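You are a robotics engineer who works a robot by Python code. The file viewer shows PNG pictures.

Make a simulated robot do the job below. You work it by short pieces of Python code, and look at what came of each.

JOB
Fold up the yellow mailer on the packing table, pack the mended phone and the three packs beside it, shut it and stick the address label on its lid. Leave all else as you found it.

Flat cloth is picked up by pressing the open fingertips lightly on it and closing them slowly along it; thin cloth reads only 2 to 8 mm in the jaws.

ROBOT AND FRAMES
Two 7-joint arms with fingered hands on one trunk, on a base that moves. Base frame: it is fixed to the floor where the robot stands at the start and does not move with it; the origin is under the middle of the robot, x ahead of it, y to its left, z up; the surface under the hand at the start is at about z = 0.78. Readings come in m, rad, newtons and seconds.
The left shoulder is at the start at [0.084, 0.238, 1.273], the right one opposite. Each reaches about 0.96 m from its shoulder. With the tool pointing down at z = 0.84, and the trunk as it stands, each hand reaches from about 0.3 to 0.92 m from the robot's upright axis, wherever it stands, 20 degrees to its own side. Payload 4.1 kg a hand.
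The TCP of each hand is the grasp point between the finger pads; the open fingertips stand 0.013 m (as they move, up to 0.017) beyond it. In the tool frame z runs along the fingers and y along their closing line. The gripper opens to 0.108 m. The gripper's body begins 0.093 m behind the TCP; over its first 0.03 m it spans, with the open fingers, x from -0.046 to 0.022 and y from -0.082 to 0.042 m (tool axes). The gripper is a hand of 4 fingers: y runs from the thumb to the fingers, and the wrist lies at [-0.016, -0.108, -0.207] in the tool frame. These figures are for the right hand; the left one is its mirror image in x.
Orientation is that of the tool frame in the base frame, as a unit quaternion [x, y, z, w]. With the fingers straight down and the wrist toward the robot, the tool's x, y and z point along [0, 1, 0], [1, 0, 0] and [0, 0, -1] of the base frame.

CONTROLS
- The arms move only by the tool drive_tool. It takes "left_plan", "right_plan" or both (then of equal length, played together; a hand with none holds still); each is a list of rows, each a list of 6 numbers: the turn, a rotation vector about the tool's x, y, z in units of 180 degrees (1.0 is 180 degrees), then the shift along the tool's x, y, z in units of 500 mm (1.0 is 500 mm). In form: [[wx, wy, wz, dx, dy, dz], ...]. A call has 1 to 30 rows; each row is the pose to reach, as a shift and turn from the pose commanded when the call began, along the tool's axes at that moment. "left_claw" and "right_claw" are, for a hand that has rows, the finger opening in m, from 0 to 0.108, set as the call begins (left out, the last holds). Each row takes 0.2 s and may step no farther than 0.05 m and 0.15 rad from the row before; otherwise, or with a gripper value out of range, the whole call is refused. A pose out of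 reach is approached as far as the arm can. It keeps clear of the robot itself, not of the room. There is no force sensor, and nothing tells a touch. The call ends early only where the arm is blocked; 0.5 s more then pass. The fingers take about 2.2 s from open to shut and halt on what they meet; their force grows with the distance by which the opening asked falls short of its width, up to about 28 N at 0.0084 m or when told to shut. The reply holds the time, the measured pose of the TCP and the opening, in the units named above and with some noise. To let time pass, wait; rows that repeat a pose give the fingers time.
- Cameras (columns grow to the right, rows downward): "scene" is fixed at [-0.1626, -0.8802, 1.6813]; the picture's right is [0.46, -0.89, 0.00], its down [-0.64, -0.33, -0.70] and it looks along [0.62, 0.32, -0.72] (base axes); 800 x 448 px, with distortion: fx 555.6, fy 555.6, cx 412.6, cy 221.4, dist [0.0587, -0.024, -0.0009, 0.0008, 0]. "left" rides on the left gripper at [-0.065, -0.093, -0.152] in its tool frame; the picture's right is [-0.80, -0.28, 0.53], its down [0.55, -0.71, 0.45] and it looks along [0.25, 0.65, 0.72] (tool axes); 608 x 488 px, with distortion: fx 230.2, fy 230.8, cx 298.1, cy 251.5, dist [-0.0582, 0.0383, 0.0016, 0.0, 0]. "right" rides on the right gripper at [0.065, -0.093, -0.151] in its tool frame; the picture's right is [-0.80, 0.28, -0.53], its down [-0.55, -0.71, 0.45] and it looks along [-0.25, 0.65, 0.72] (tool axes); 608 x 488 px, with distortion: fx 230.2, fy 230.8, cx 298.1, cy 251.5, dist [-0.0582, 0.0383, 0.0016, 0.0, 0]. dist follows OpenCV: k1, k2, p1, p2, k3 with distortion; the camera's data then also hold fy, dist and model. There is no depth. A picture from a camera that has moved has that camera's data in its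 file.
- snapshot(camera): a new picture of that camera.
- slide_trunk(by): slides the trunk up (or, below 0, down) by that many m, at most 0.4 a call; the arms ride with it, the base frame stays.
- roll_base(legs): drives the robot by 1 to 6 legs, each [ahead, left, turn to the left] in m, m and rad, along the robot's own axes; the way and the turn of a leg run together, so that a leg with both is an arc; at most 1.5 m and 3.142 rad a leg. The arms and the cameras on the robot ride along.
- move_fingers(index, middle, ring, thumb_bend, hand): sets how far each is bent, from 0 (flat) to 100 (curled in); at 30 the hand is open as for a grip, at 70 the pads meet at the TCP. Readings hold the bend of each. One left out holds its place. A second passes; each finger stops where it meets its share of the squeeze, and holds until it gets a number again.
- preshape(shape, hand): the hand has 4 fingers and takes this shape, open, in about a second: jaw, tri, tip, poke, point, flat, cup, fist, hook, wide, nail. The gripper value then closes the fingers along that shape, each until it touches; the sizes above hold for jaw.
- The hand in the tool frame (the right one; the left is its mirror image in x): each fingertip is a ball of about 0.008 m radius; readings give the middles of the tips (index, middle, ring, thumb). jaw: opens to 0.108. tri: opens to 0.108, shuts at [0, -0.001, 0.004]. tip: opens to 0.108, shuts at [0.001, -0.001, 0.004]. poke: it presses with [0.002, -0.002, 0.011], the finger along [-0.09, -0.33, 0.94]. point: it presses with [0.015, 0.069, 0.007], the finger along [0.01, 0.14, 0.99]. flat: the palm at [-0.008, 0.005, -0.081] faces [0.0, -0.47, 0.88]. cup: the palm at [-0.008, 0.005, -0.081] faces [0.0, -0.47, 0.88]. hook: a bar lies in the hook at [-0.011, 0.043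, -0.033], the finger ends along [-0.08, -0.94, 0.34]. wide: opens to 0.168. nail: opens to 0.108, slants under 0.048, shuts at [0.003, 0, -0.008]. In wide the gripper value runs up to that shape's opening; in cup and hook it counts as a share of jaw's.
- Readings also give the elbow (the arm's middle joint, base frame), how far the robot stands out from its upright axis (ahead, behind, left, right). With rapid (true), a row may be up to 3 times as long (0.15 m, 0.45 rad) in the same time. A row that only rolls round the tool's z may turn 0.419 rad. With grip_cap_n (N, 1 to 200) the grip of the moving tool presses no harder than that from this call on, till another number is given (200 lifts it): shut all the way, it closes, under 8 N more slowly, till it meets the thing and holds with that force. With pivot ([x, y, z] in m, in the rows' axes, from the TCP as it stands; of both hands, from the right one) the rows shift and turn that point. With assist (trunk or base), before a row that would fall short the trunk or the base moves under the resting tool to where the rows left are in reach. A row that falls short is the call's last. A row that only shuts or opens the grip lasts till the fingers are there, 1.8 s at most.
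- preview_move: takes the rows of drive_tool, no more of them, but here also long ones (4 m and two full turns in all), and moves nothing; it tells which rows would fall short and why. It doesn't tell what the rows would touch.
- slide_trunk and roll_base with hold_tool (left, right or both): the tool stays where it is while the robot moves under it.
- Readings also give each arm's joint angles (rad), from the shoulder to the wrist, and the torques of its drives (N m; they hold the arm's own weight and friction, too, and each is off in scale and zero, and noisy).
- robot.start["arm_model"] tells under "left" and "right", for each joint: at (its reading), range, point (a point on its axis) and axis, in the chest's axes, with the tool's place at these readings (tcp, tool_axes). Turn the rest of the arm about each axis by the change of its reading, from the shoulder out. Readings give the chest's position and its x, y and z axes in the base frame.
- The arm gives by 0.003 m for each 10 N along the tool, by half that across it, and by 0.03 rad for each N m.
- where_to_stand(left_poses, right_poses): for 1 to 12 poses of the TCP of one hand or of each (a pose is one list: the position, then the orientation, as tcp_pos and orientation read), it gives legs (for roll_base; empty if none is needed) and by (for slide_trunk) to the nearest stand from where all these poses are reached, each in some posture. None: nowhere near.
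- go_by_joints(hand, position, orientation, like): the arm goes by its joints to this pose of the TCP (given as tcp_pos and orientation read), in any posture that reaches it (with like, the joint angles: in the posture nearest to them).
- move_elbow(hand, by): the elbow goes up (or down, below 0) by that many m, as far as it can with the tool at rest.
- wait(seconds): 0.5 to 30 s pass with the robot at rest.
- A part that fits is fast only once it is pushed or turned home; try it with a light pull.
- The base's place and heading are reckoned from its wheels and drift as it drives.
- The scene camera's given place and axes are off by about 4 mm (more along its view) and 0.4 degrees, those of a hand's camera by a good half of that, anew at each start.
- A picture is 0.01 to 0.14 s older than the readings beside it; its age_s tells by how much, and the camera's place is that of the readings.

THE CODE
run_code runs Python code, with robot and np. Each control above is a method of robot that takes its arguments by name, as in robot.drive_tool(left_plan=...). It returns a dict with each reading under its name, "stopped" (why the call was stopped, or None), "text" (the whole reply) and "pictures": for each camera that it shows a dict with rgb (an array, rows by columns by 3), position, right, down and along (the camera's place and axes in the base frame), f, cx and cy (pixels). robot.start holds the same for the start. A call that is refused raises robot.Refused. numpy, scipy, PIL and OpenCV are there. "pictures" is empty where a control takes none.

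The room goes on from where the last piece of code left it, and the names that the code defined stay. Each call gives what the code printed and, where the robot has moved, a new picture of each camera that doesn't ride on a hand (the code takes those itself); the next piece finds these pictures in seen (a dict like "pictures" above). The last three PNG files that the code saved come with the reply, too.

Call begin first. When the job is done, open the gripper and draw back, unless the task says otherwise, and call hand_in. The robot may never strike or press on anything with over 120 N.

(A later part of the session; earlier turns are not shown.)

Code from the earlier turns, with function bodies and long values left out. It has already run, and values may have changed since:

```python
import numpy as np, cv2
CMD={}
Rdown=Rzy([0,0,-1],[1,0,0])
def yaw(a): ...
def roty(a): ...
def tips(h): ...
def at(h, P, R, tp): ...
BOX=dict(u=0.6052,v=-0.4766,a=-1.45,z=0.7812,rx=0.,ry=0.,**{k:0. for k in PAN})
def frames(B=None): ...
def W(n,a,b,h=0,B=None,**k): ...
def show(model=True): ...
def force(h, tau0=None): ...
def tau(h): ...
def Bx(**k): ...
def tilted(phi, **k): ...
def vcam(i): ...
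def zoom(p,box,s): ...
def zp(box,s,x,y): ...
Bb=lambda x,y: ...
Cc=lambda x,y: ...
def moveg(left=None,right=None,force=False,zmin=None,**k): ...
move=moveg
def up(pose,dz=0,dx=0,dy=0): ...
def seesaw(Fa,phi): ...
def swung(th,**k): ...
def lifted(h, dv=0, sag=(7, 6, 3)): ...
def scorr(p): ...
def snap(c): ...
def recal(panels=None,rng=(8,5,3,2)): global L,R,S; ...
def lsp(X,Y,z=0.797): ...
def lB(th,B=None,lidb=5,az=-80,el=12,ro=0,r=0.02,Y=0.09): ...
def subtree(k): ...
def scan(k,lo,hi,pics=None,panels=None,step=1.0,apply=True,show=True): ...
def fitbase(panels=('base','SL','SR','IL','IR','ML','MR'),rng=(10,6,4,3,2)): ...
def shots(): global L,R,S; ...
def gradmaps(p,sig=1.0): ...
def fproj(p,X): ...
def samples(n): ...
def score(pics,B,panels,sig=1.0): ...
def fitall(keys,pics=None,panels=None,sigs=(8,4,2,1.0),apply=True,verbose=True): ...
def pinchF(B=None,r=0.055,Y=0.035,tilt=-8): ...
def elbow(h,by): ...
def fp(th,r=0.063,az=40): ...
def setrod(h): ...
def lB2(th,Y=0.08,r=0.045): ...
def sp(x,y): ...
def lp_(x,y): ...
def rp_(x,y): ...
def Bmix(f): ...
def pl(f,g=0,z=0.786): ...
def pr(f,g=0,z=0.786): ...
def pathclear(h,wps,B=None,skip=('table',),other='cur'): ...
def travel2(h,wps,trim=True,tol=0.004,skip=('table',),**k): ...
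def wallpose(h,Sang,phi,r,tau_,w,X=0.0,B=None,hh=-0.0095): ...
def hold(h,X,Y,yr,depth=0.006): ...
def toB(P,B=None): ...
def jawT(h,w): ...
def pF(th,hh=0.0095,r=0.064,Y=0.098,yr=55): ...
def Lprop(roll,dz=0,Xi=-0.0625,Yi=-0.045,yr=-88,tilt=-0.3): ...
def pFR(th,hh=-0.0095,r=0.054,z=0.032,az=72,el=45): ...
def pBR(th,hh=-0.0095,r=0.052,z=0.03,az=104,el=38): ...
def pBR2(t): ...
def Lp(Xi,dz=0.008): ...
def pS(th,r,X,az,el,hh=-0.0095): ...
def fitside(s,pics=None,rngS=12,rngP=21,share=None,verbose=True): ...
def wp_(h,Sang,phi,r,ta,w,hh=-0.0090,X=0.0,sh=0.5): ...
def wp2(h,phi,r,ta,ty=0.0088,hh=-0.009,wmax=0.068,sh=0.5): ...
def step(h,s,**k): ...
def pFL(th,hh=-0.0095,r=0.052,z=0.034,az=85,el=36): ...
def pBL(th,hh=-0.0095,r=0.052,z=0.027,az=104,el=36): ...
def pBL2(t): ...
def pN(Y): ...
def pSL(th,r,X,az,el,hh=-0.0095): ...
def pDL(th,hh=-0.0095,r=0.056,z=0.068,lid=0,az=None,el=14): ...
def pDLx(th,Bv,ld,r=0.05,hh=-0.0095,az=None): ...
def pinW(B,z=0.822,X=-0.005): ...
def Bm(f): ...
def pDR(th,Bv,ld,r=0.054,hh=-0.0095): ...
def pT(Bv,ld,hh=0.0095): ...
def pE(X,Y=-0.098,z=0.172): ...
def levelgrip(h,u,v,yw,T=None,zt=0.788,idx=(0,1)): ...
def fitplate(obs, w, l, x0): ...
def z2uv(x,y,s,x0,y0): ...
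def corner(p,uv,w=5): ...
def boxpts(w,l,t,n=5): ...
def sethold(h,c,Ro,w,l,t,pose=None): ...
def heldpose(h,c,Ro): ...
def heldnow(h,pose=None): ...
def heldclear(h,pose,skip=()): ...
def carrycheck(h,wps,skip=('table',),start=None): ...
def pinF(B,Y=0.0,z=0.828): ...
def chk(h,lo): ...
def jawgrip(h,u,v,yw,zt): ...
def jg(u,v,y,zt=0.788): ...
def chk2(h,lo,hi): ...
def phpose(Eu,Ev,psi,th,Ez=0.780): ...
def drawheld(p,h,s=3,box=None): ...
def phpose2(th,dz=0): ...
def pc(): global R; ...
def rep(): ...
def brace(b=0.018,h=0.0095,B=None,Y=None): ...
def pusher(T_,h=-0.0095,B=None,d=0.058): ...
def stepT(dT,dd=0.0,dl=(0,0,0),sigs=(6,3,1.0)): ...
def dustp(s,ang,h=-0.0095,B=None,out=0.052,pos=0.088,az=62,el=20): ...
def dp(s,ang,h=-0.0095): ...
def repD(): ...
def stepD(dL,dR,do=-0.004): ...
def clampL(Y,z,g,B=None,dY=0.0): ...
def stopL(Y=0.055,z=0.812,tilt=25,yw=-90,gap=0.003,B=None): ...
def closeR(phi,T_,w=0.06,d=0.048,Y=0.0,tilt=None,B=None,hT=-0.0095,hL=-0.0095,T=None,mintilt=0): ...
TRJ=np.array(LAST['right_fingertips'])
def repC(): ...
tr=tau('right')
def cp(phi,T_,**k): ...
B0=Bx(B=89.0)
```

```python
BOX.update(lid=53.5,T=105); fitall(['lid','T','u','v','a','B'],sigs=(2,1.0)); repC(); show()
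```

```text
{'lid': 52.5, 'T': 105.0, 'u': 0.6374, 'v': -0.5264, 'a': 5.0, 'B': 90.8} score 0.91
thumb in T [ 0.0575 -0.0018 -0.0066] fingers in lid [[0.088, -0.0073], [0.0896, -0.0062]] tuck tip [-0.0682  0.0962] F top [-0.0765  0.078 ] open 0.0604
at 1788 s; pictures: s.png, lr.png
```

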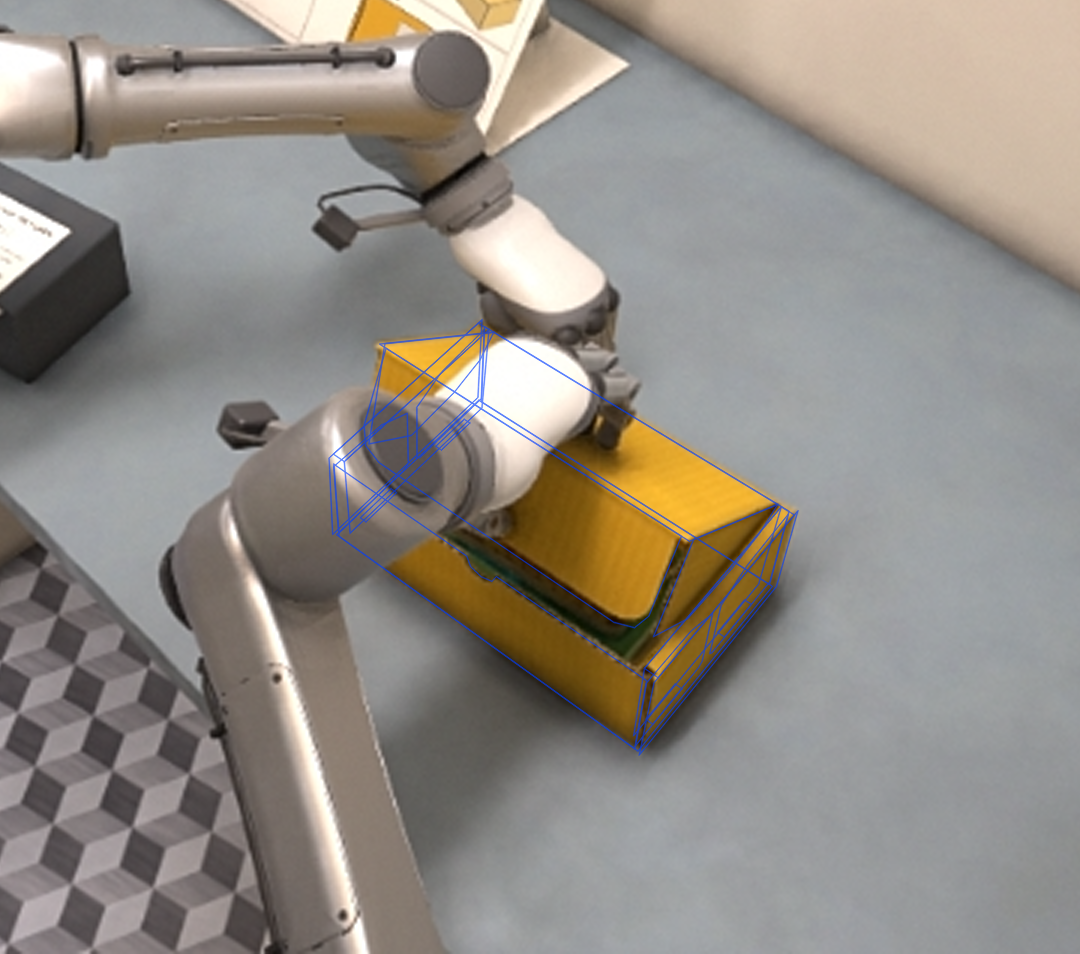

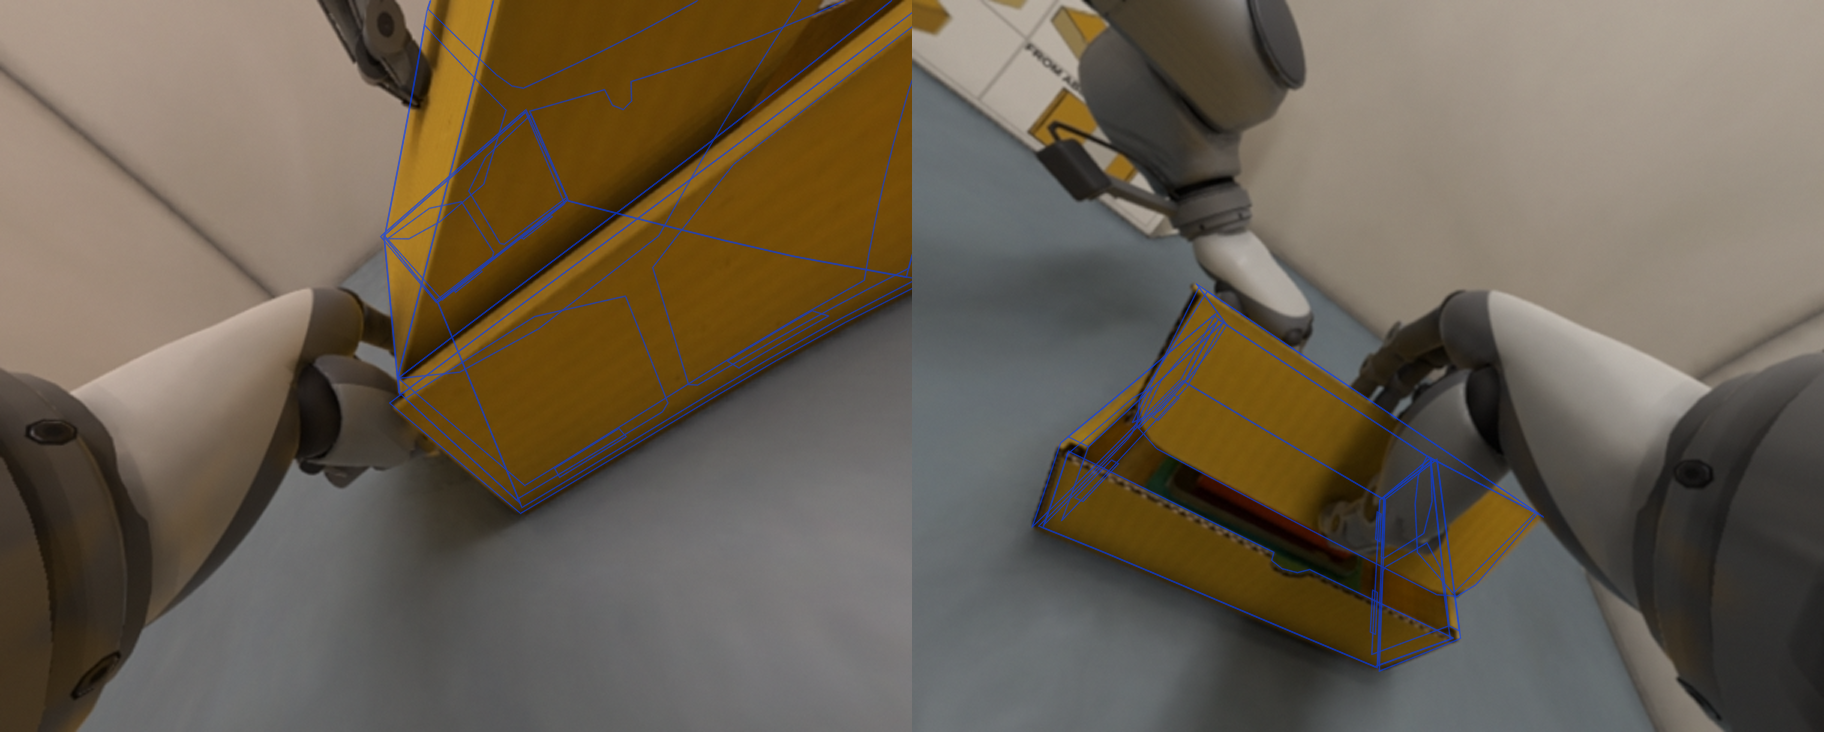

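```python
move(right=[cp(60,108,d=0.048),cp(62.5,108.5,d=0.048)],ds=0.004,dr=0.04,hold=2,quiet=True)
shots(); BOX.update(lid=57.5,T=106); fitall(['lid','T','u','v','a','B'],sigs=(3,2,1.0)); repC(); show(); print(force('right',tr))
print(toB(tips('right')[3]))
```

```text
{'lid': 57.9, 'T': 107.6, 'u': 0.6373, 'v': -0.5265, 'a': 4.9, 'B': 91.0} score 0.95
thumb in T [ 0.0562 -0.001  -0.0058] fingers in lid [[0.0891, -0.0058], [0.0887, -0.0062]] tuck tip [-0.0663  0.0816] F top [-0.0765  0.078 ] open 0.0594
[11.5154  1.2096 -0.6222]
[-0.068  -0.001   0.0993]
at 1789 s; pictures: scene, s.png, lr.png
```

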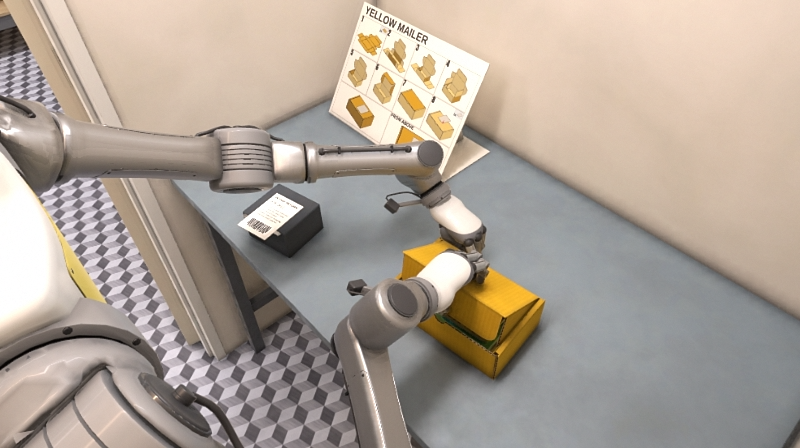

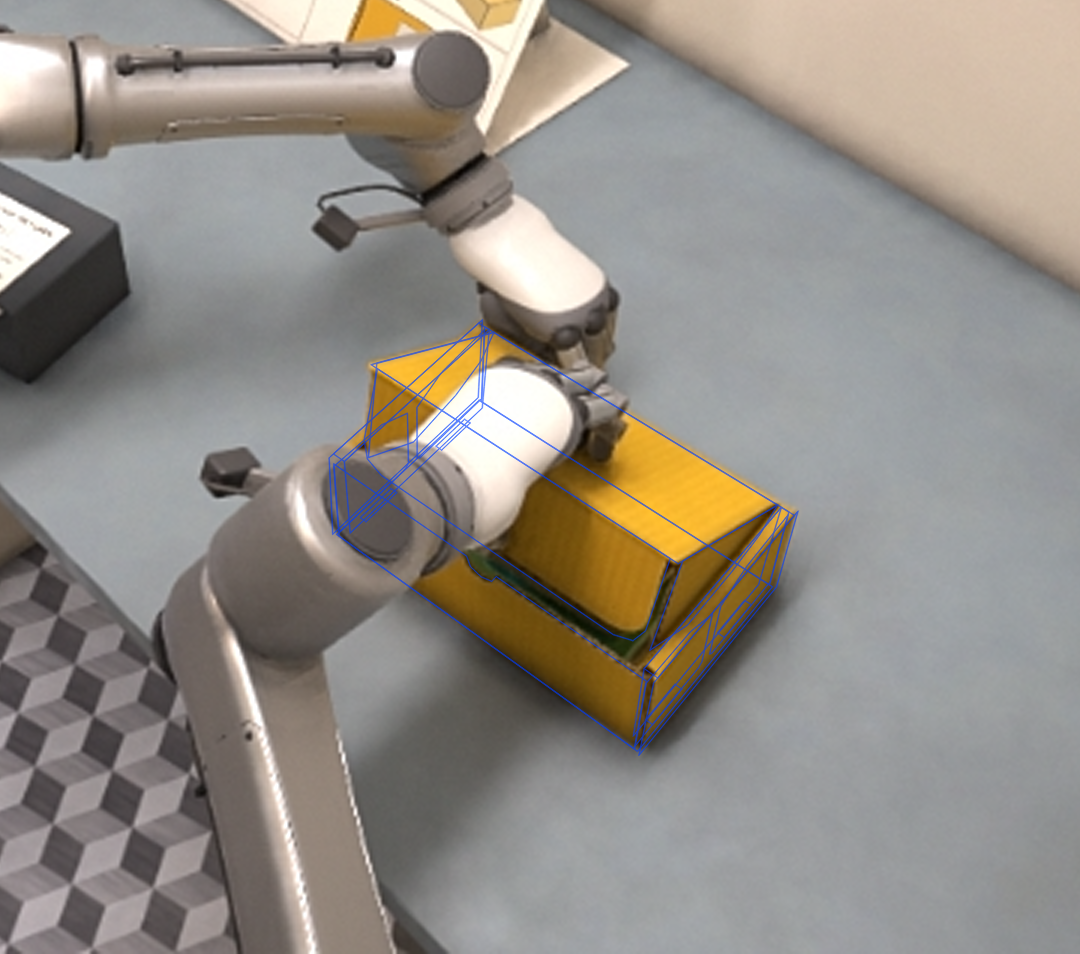

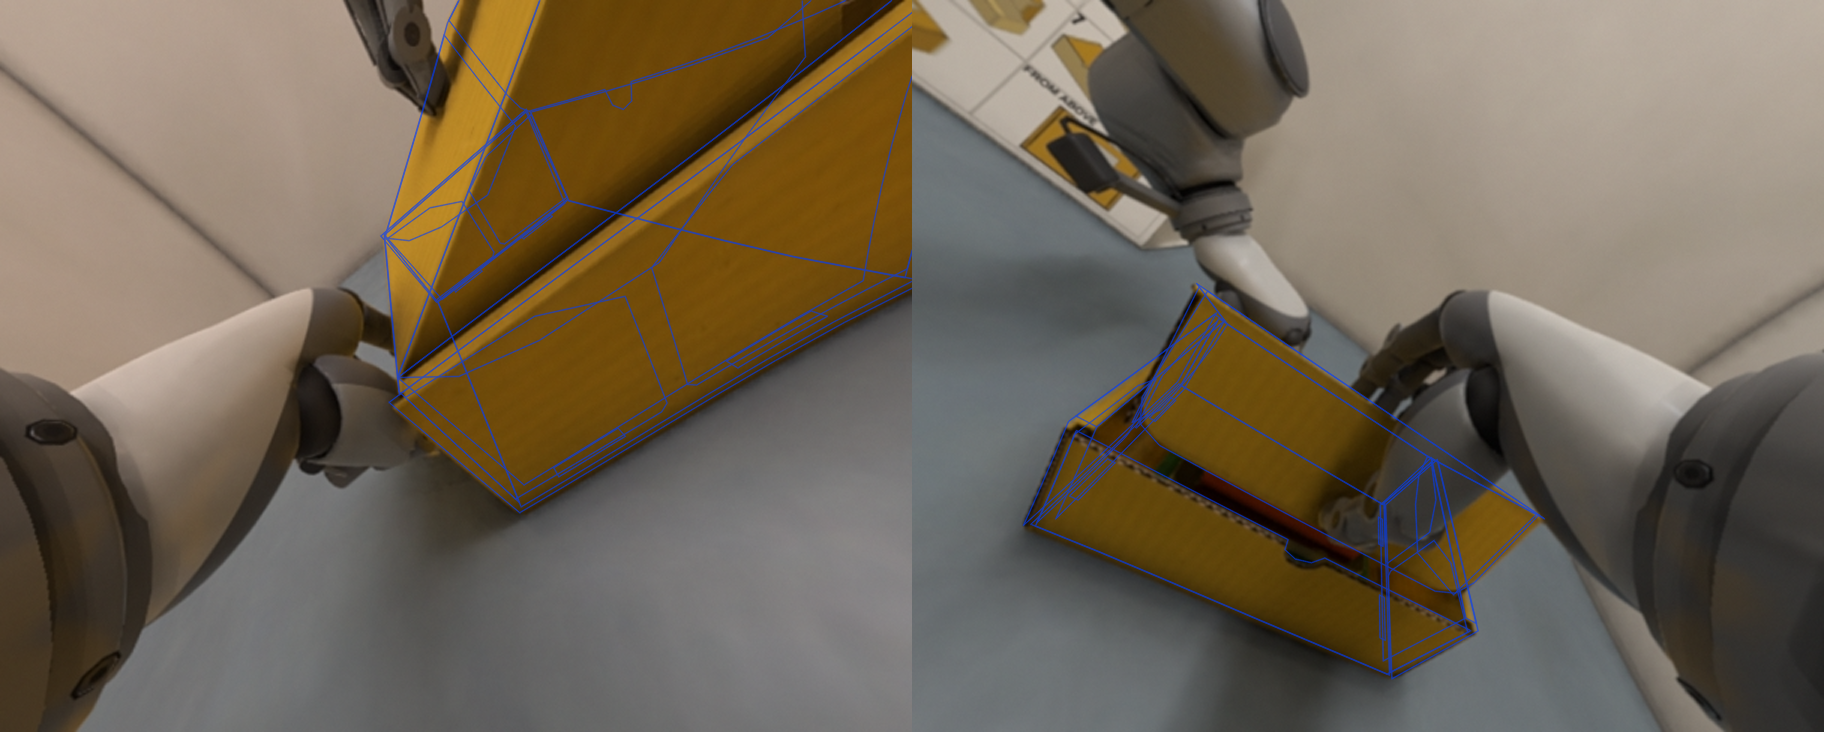

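```python
move(right=[cp(65,108,d=0.048),cp(67.5,107,d=0.048)],ds=0.004,dr=0.04,hold=2,quiet=True)
shots(); BOX.update(lid=62.5,T=106); fitall(['lid','T','u','v','a','B'],sigs=(3,2,1.0)); repC(); show(); print(force('right',tr))
print(toB(tips('right')[3]))
```

```text
{'lid': 64.2, 'T': 102.6, 'u': 0.637, 'v': -0.5261, 'a': 4.8, 'B': 90.7} score 0.98
thumb in T [ 0.0544 -0.0012 -0.0018] fingers in lid [[0.0873, -0.0079], [0.0885, -0.0076]] tuck tip [-0.0716  0.0679] F top [-0.0765  0.078 ] open 0.06
[17.9823  0.547  -2.1809]
[-0.0694 -0.0012  0.0865]
at 1791 s; pictures: scene, s.png, lr.png
```

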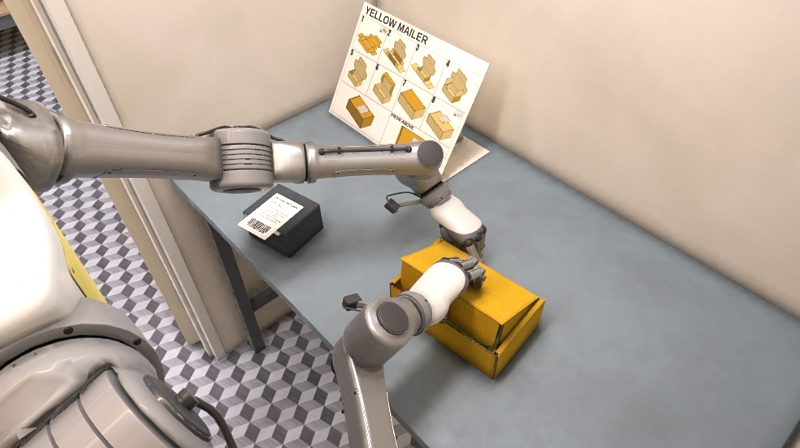

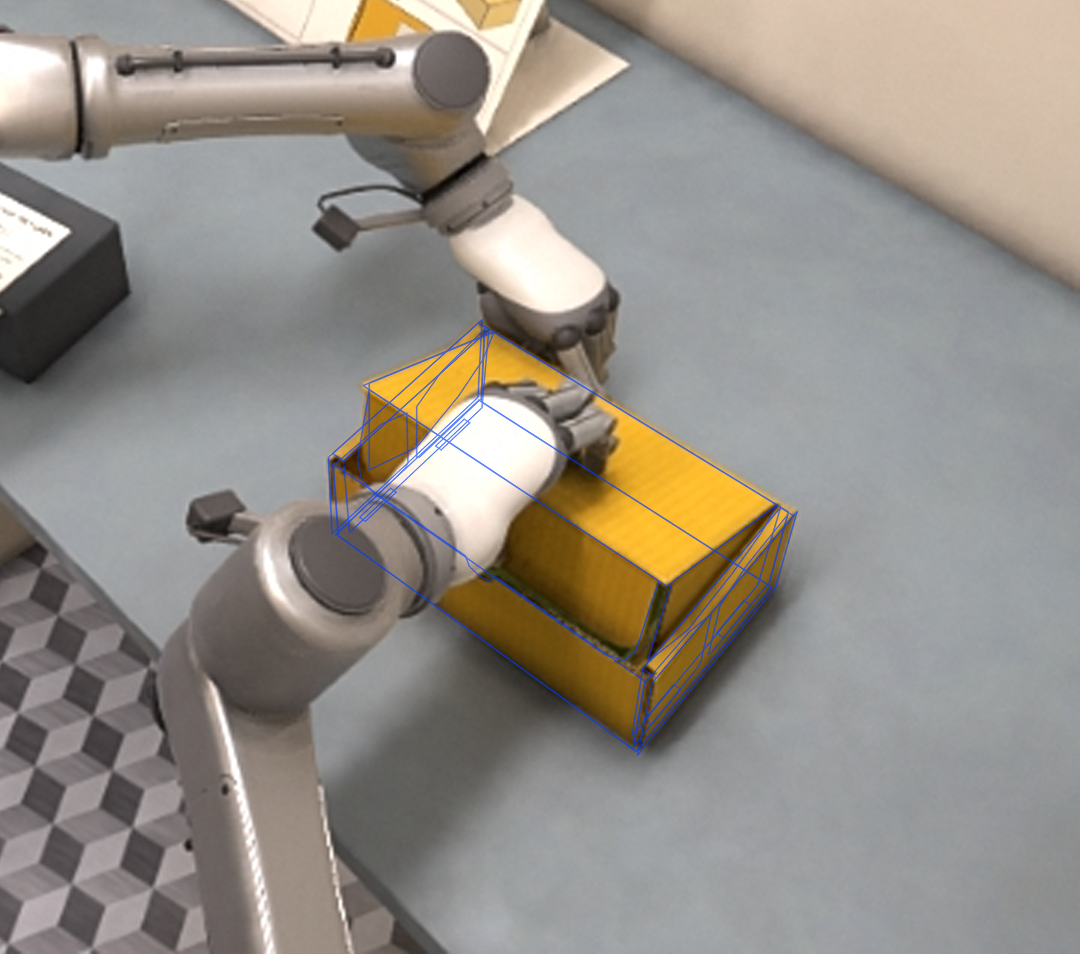

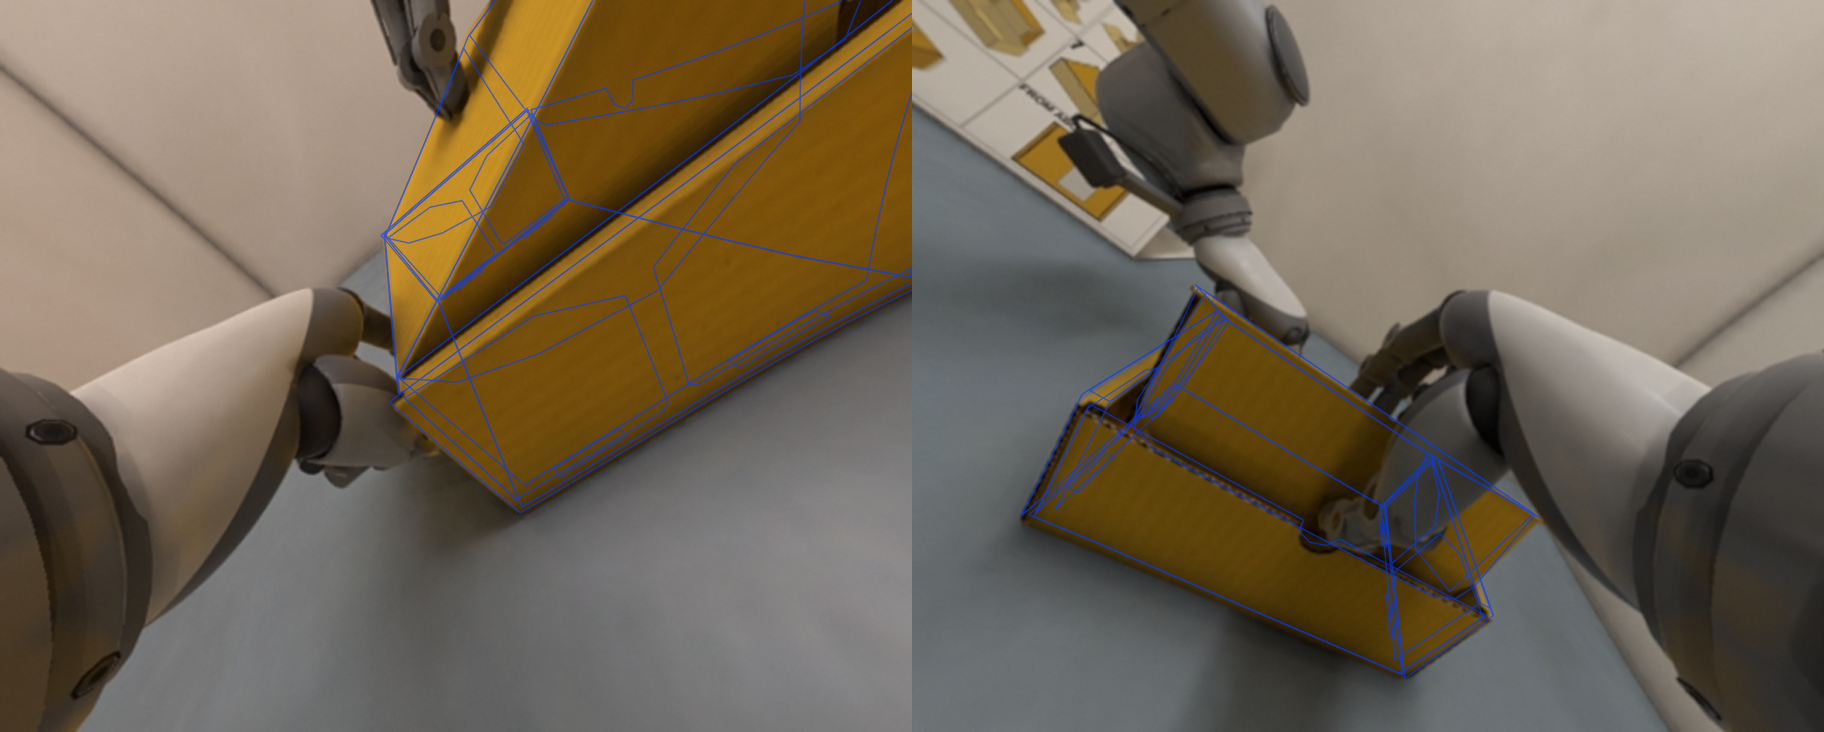

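```python
fm=(TRJ[0]+TRJ[1])/2
P0,R0=CMD['right']; Pf0=P0+R0.apply(fm)
Rl,tl=frames(Bx(B=90,lid=65))['lid']
hinge=tl.copy(); ax=yaw(BOX['a']).apply([0,1,0])
from scipy.spatial.transform import Rotation as Rot
def swing(P,deg): return hinge+Rot.from_rotvec(-ax*np.radians(deg)).apply(P-hinge)
tilt0=np.degrees(np.arctan2(*( (yaw(-B0['a'])*R0).apply([0,0,1])*[1,0,-1])[[0,2]]))
print('tilt0',tilt0,toB(Pf0),toB(hinge),toB(swing(Pf0,5)))
def pushL(deg,tilt,P=None): return at('right',swing(Pf0 if P is None else P,deg),yaw(B0['a'])*roty(-tilt)*Rdown,fm)
for dg,tl_ in [(1,tilt0-6),(2,tilt0-13),(3,tilt0-20)]:
    p=pushL(dg,tl_); print(np.round(toB(p[0]+p[1].apply(TRJ[3])),4))
```

```text
tilt0 29.250000000000007 [-0.0047  0.0025  0.1218] [ 0.0745 -0.      0.0785] [-0.0082  0.0025  0.1148]
[-0.0752 -0.0003  0.0921]
[-0.0789 -0.0003  0.0994]
[-0.0814 -0.0003  0.107 ]
at 1791 s; pictures: none, as the robot has not moved
```

```python
move(right=[pushL(1.2,tilt0-4),pushL(2.5,tilt0-11),pushL(4,tilt0-19)],ds=0.004,dr=0.03,hold=2,quiet=True)
shots(); BOX.update(lid=67,T=98); fitall(['lid','T','u','v','a','B'],sigs=(3,2,1.0)); repC(); show(); print(force('right',tr))
print(toB(tips('right')[3]))
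```

```text
{'lid': 68.9, 'T': 105.0, 'u': 0.6382, 'v': -0.5272, 'a': 4.6, 'B': 90.8} score 0.99
thumb in T [ 0.026  -0.0008 -0.0199] fingers in lid [[0.0901, -0.0064], [0.0891, -0.008]] tuck tip [-0.0674  0.0555] F top [-0.0765  0.078 ] open 0.0596
[7.0834 0.3784 0.281 ]
[-0.0828 -0.0008  0.1042]
at 1794 s; pictures: scene, s.png, lr.png
```

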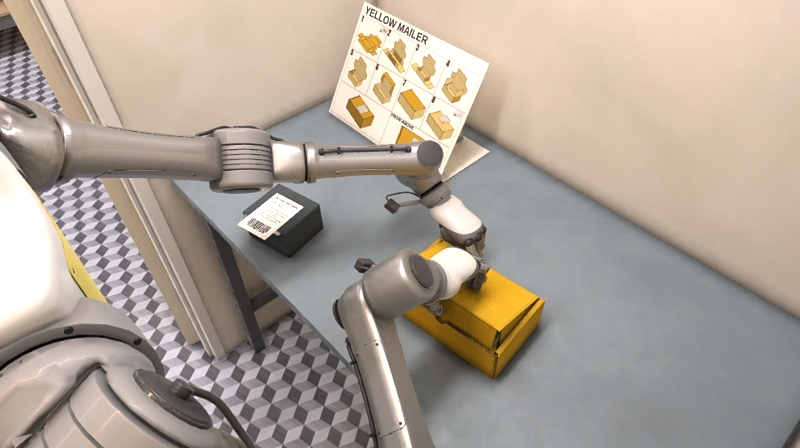

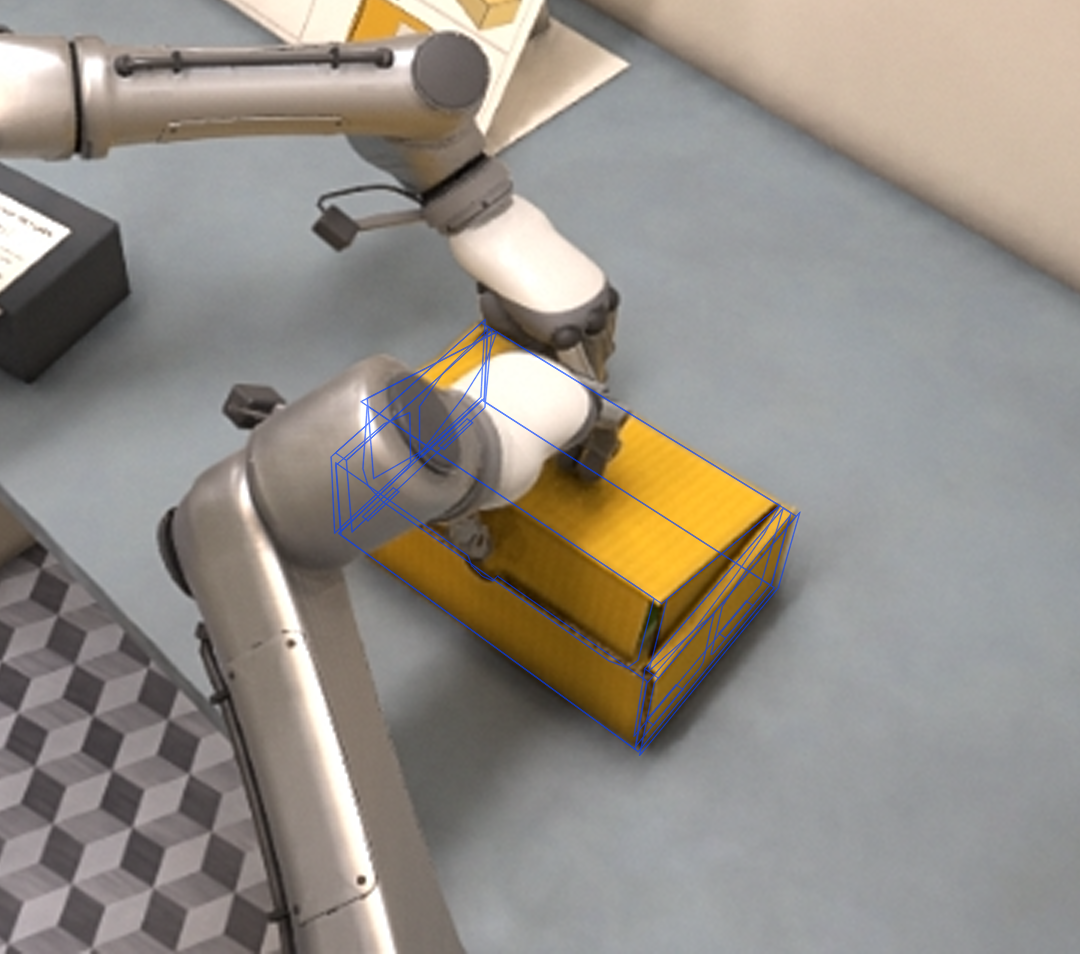

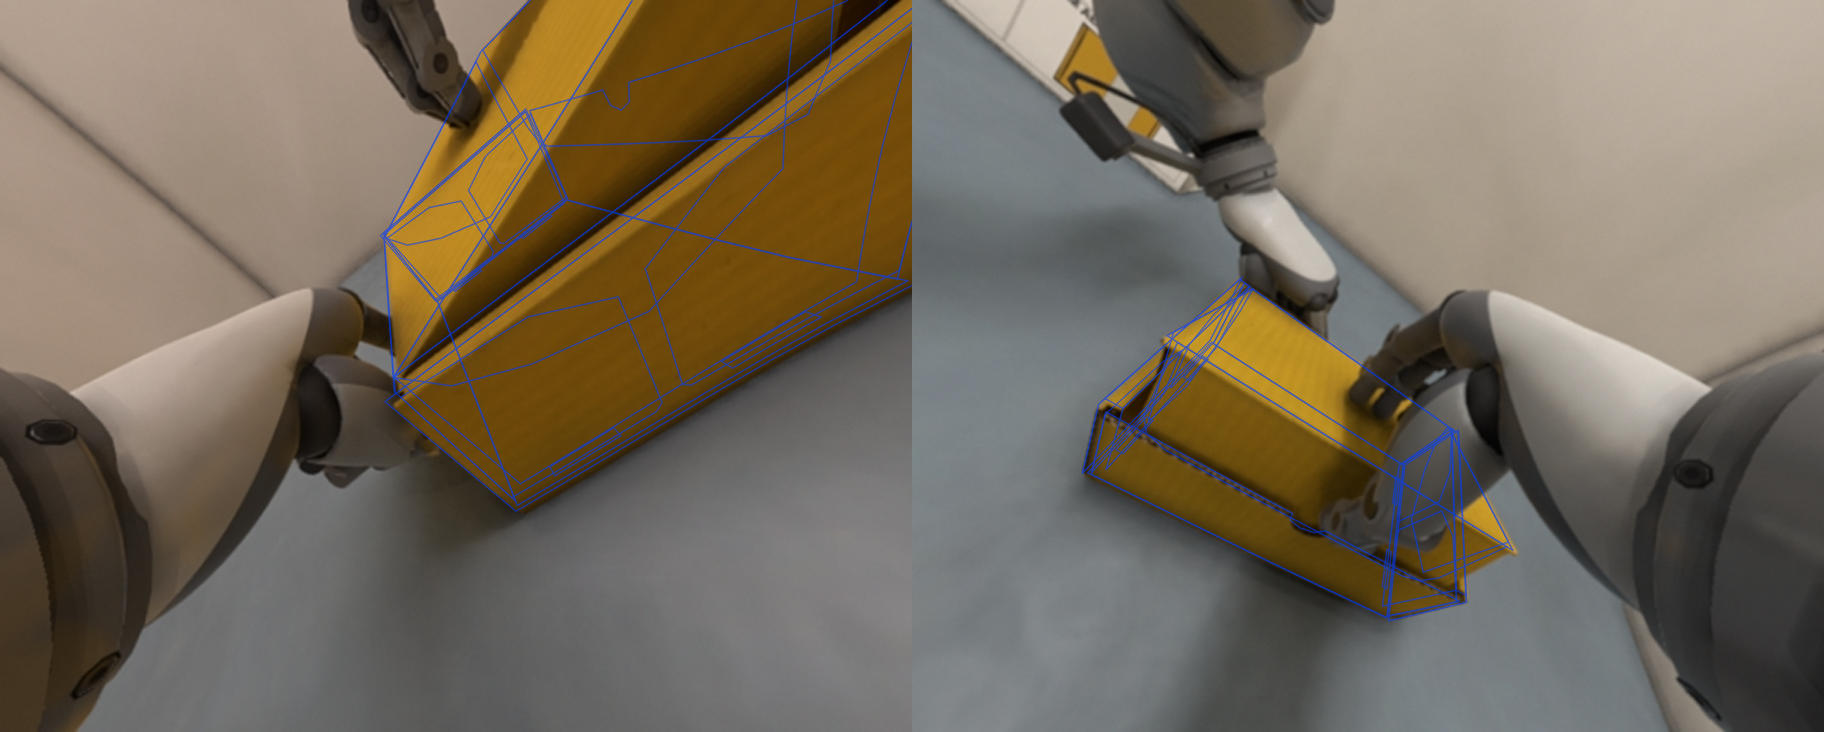

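```python
move(right=[pushL(7,7),pushL(11,4),pushL(15,2)],ds=0.004,dr=0.03,hold=2,quiet=True)
shots(); BOX.update(lid=79,T=94); fitall(['lid','u','v','a','B'],sigs=(4,2,1.0)); repC(); show(); print(force('right',tr))
print(toB(tips('right')[3]))
```

```text
{'lid': 75.3, 'u': 0.6355, 'v': -0.5286, 'a': 5.9, 'B': 97.0} score 0.89
thumb in T [-0.0004  0.0015 -0.0095] fingers in lid [[0.0781, -0.0108], [0.0793, -0.0128]] tuck tip [-0.0816  0.0242] F top [-0.0765  0.078 ] open 0.0594
[ 6.4257  1.7206 -0.7345]
[-0.0863  0.0015  0.0981]
at 1796 s; pictures: scene, s.png, lr.png
```

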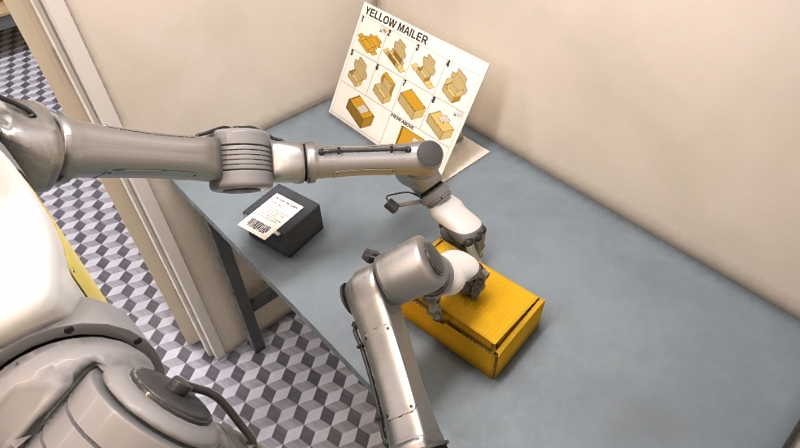

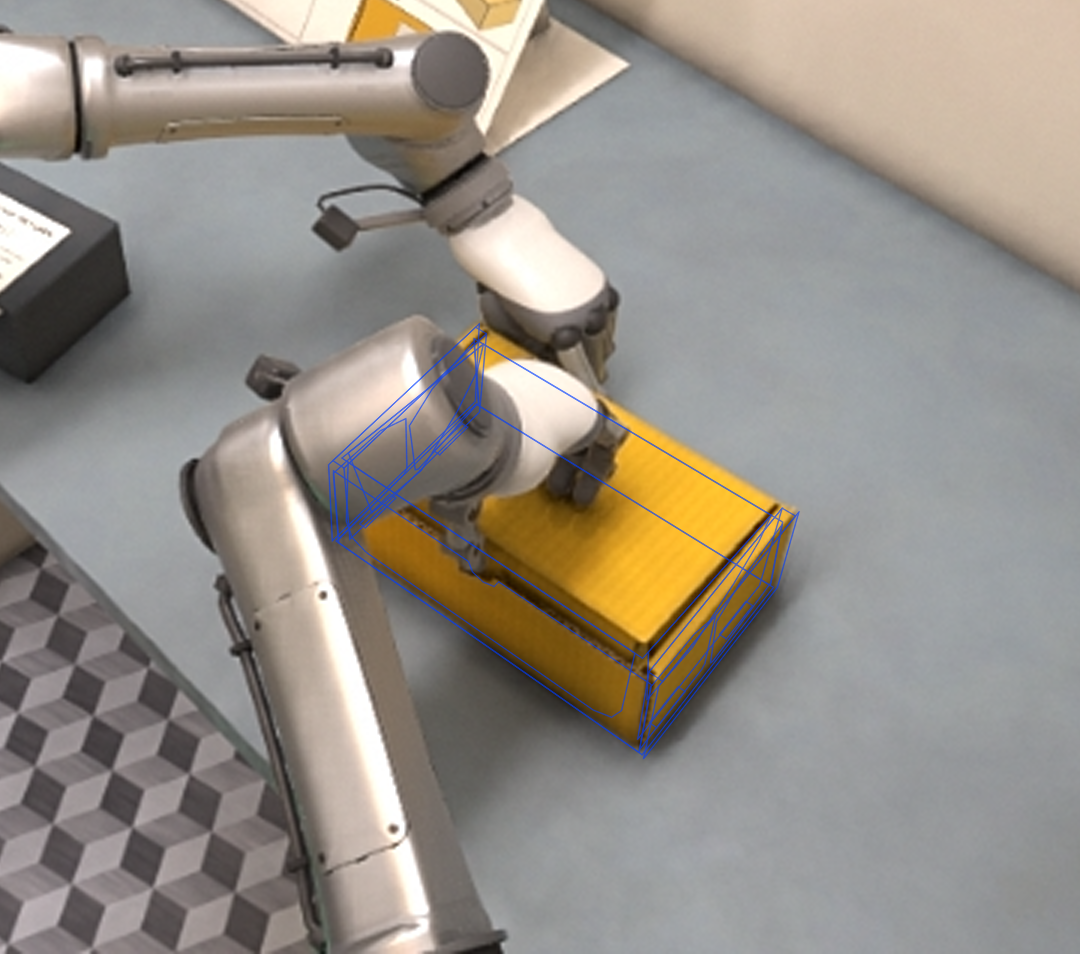

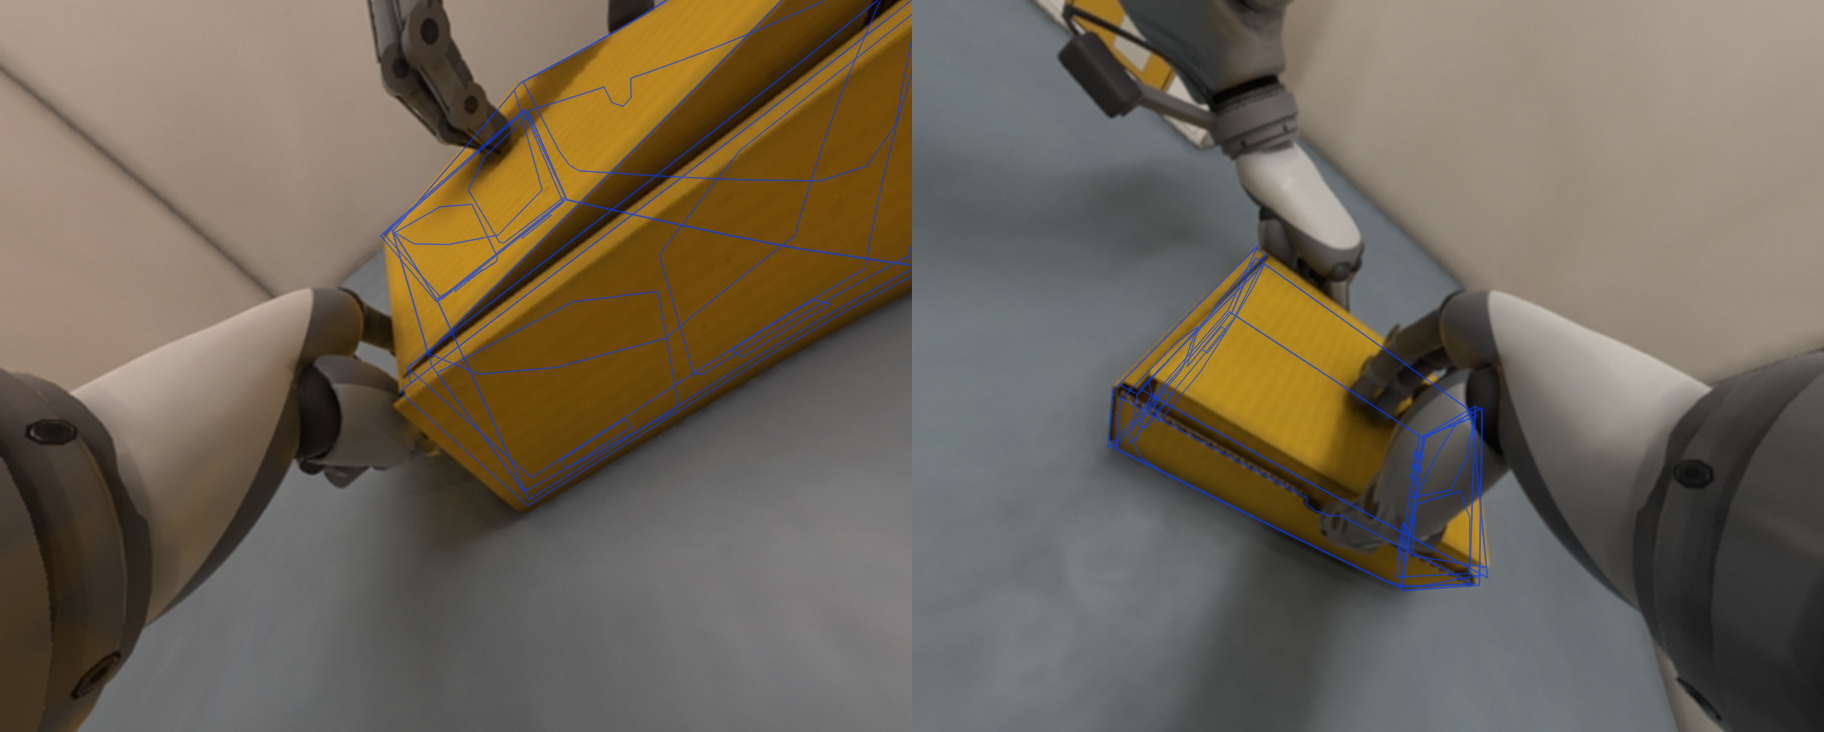

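```python
BOX.update(u=0.6375,v=-0.5266,a=4.8,B=90.5,lid=81,T=92)
ta=tau('right')
move(right=[pushL(19,0),pushL(23,-1)],ds=0.003,dr=0.03,hold=2,quiet=True)
shots(); BOX.update(lid=88,T=90); fitall(['lid','u','v','a'],sigs=(2,1.0)); repC(); show(); print(force('right',ta))
print(toB(tips('right')))
```

```text
{'lid': 88.5, 'u': 0.6371, 'v': -0.5271, 'a': 4.7} score 1.08
thumb in T [-0.0081 -0.0013 -0.0209] fingers in lid [[0.0896, -0.007], [0.0894, -0.008]] tuck tip [-0.0705  0.0081] F top [-0.0765  0.078 ] open 0.0596
[-0.81   -1.23   -0.1612]
[[-0.0157  0.0096  0.0871]
 [-0.0154 -0.0082  0.0881]
 [-0.0147 -0.0252  0.0914]
 [-0.0899 -0.0013  0.0895]]
at 1797 s; pictures: scene, s.png, lr.png
```

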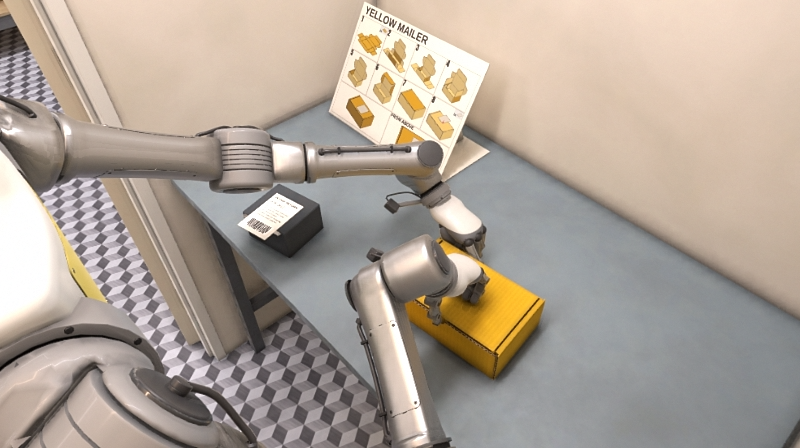

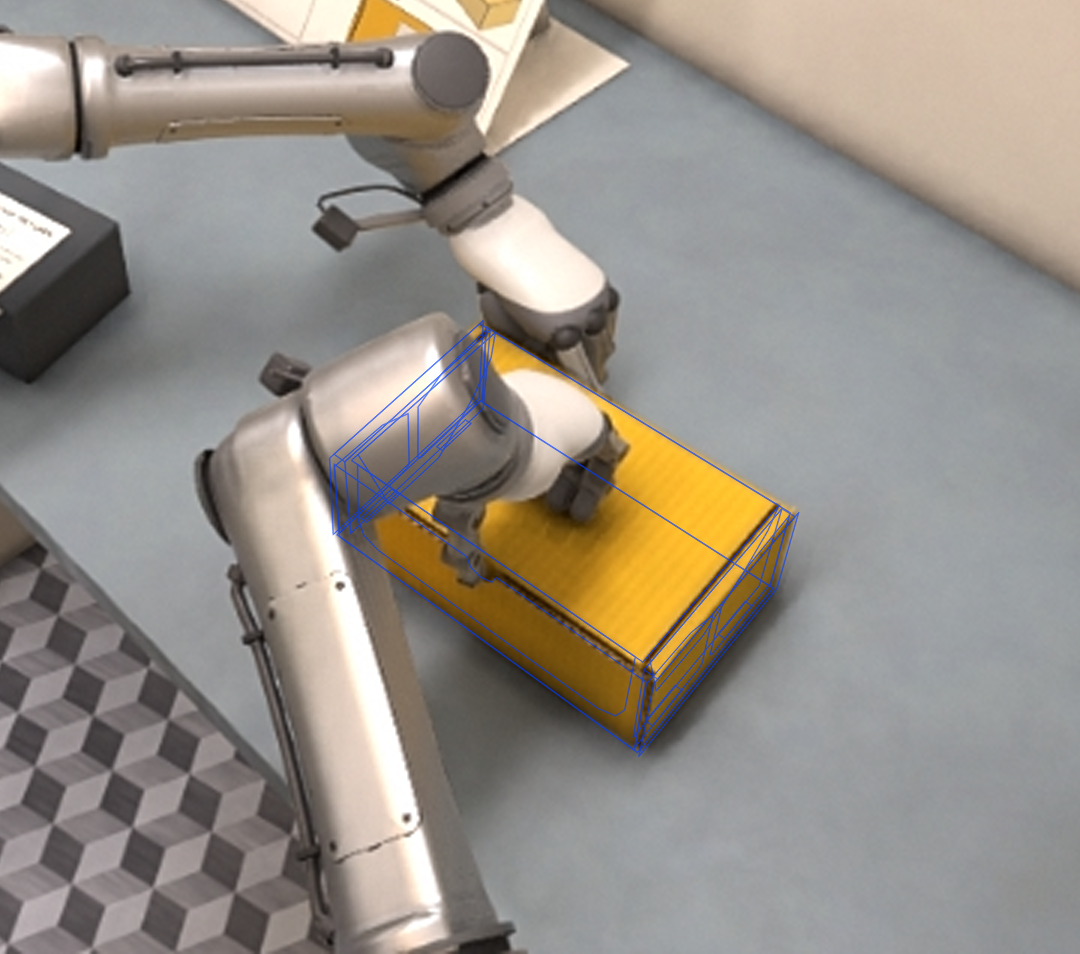

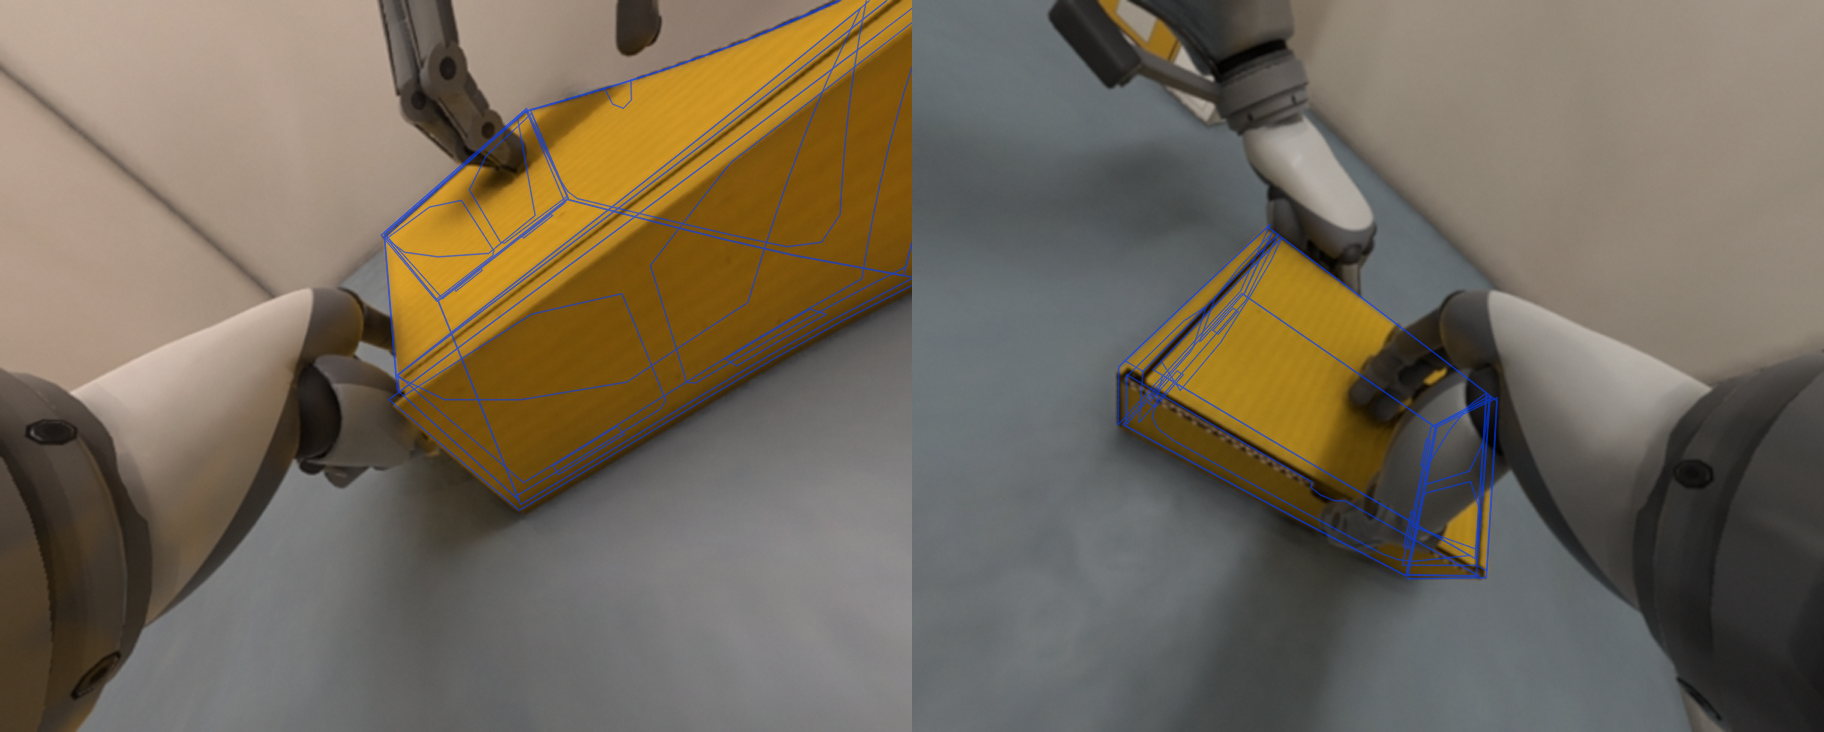

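```python
move(right=[pushL(24.5,-1)],ds=0.002,dr=0.03,hold=3,quiet=True)
print(force('right',ta)); print(toB(tips('right')))
shots(); fitall(['lid'],sigs=(2,1.0))
p=CMD['right']
move(right=[up(p,0.008),up(p,0.020)],ds=0.003,dr=0.03,hold=2,quiet=True)
shots(); fitall(['lid','u','v','a'],sigs=(3,2,1.0)); show(); print(force('right',ta))
```

```text
[-1.7187 -1.7653  0.5033]
[[-0.0165  0.0099  0.0849]
 [-0.0152 -0.0072  0.0854]
 [-0.0155 -0.0249  0.0893]
 [-0.0907 -0.0009  0.0873]]
{'lid': 88.7} score 1.07
{'lid': 88.7, 'u': 0.6373, 'v': -0.5272, 'a': 4.6} score 1.08
[-2.327  -1.2793 -1.0979]
at 1800 s; pictures: scene, s.png, lr.png
```

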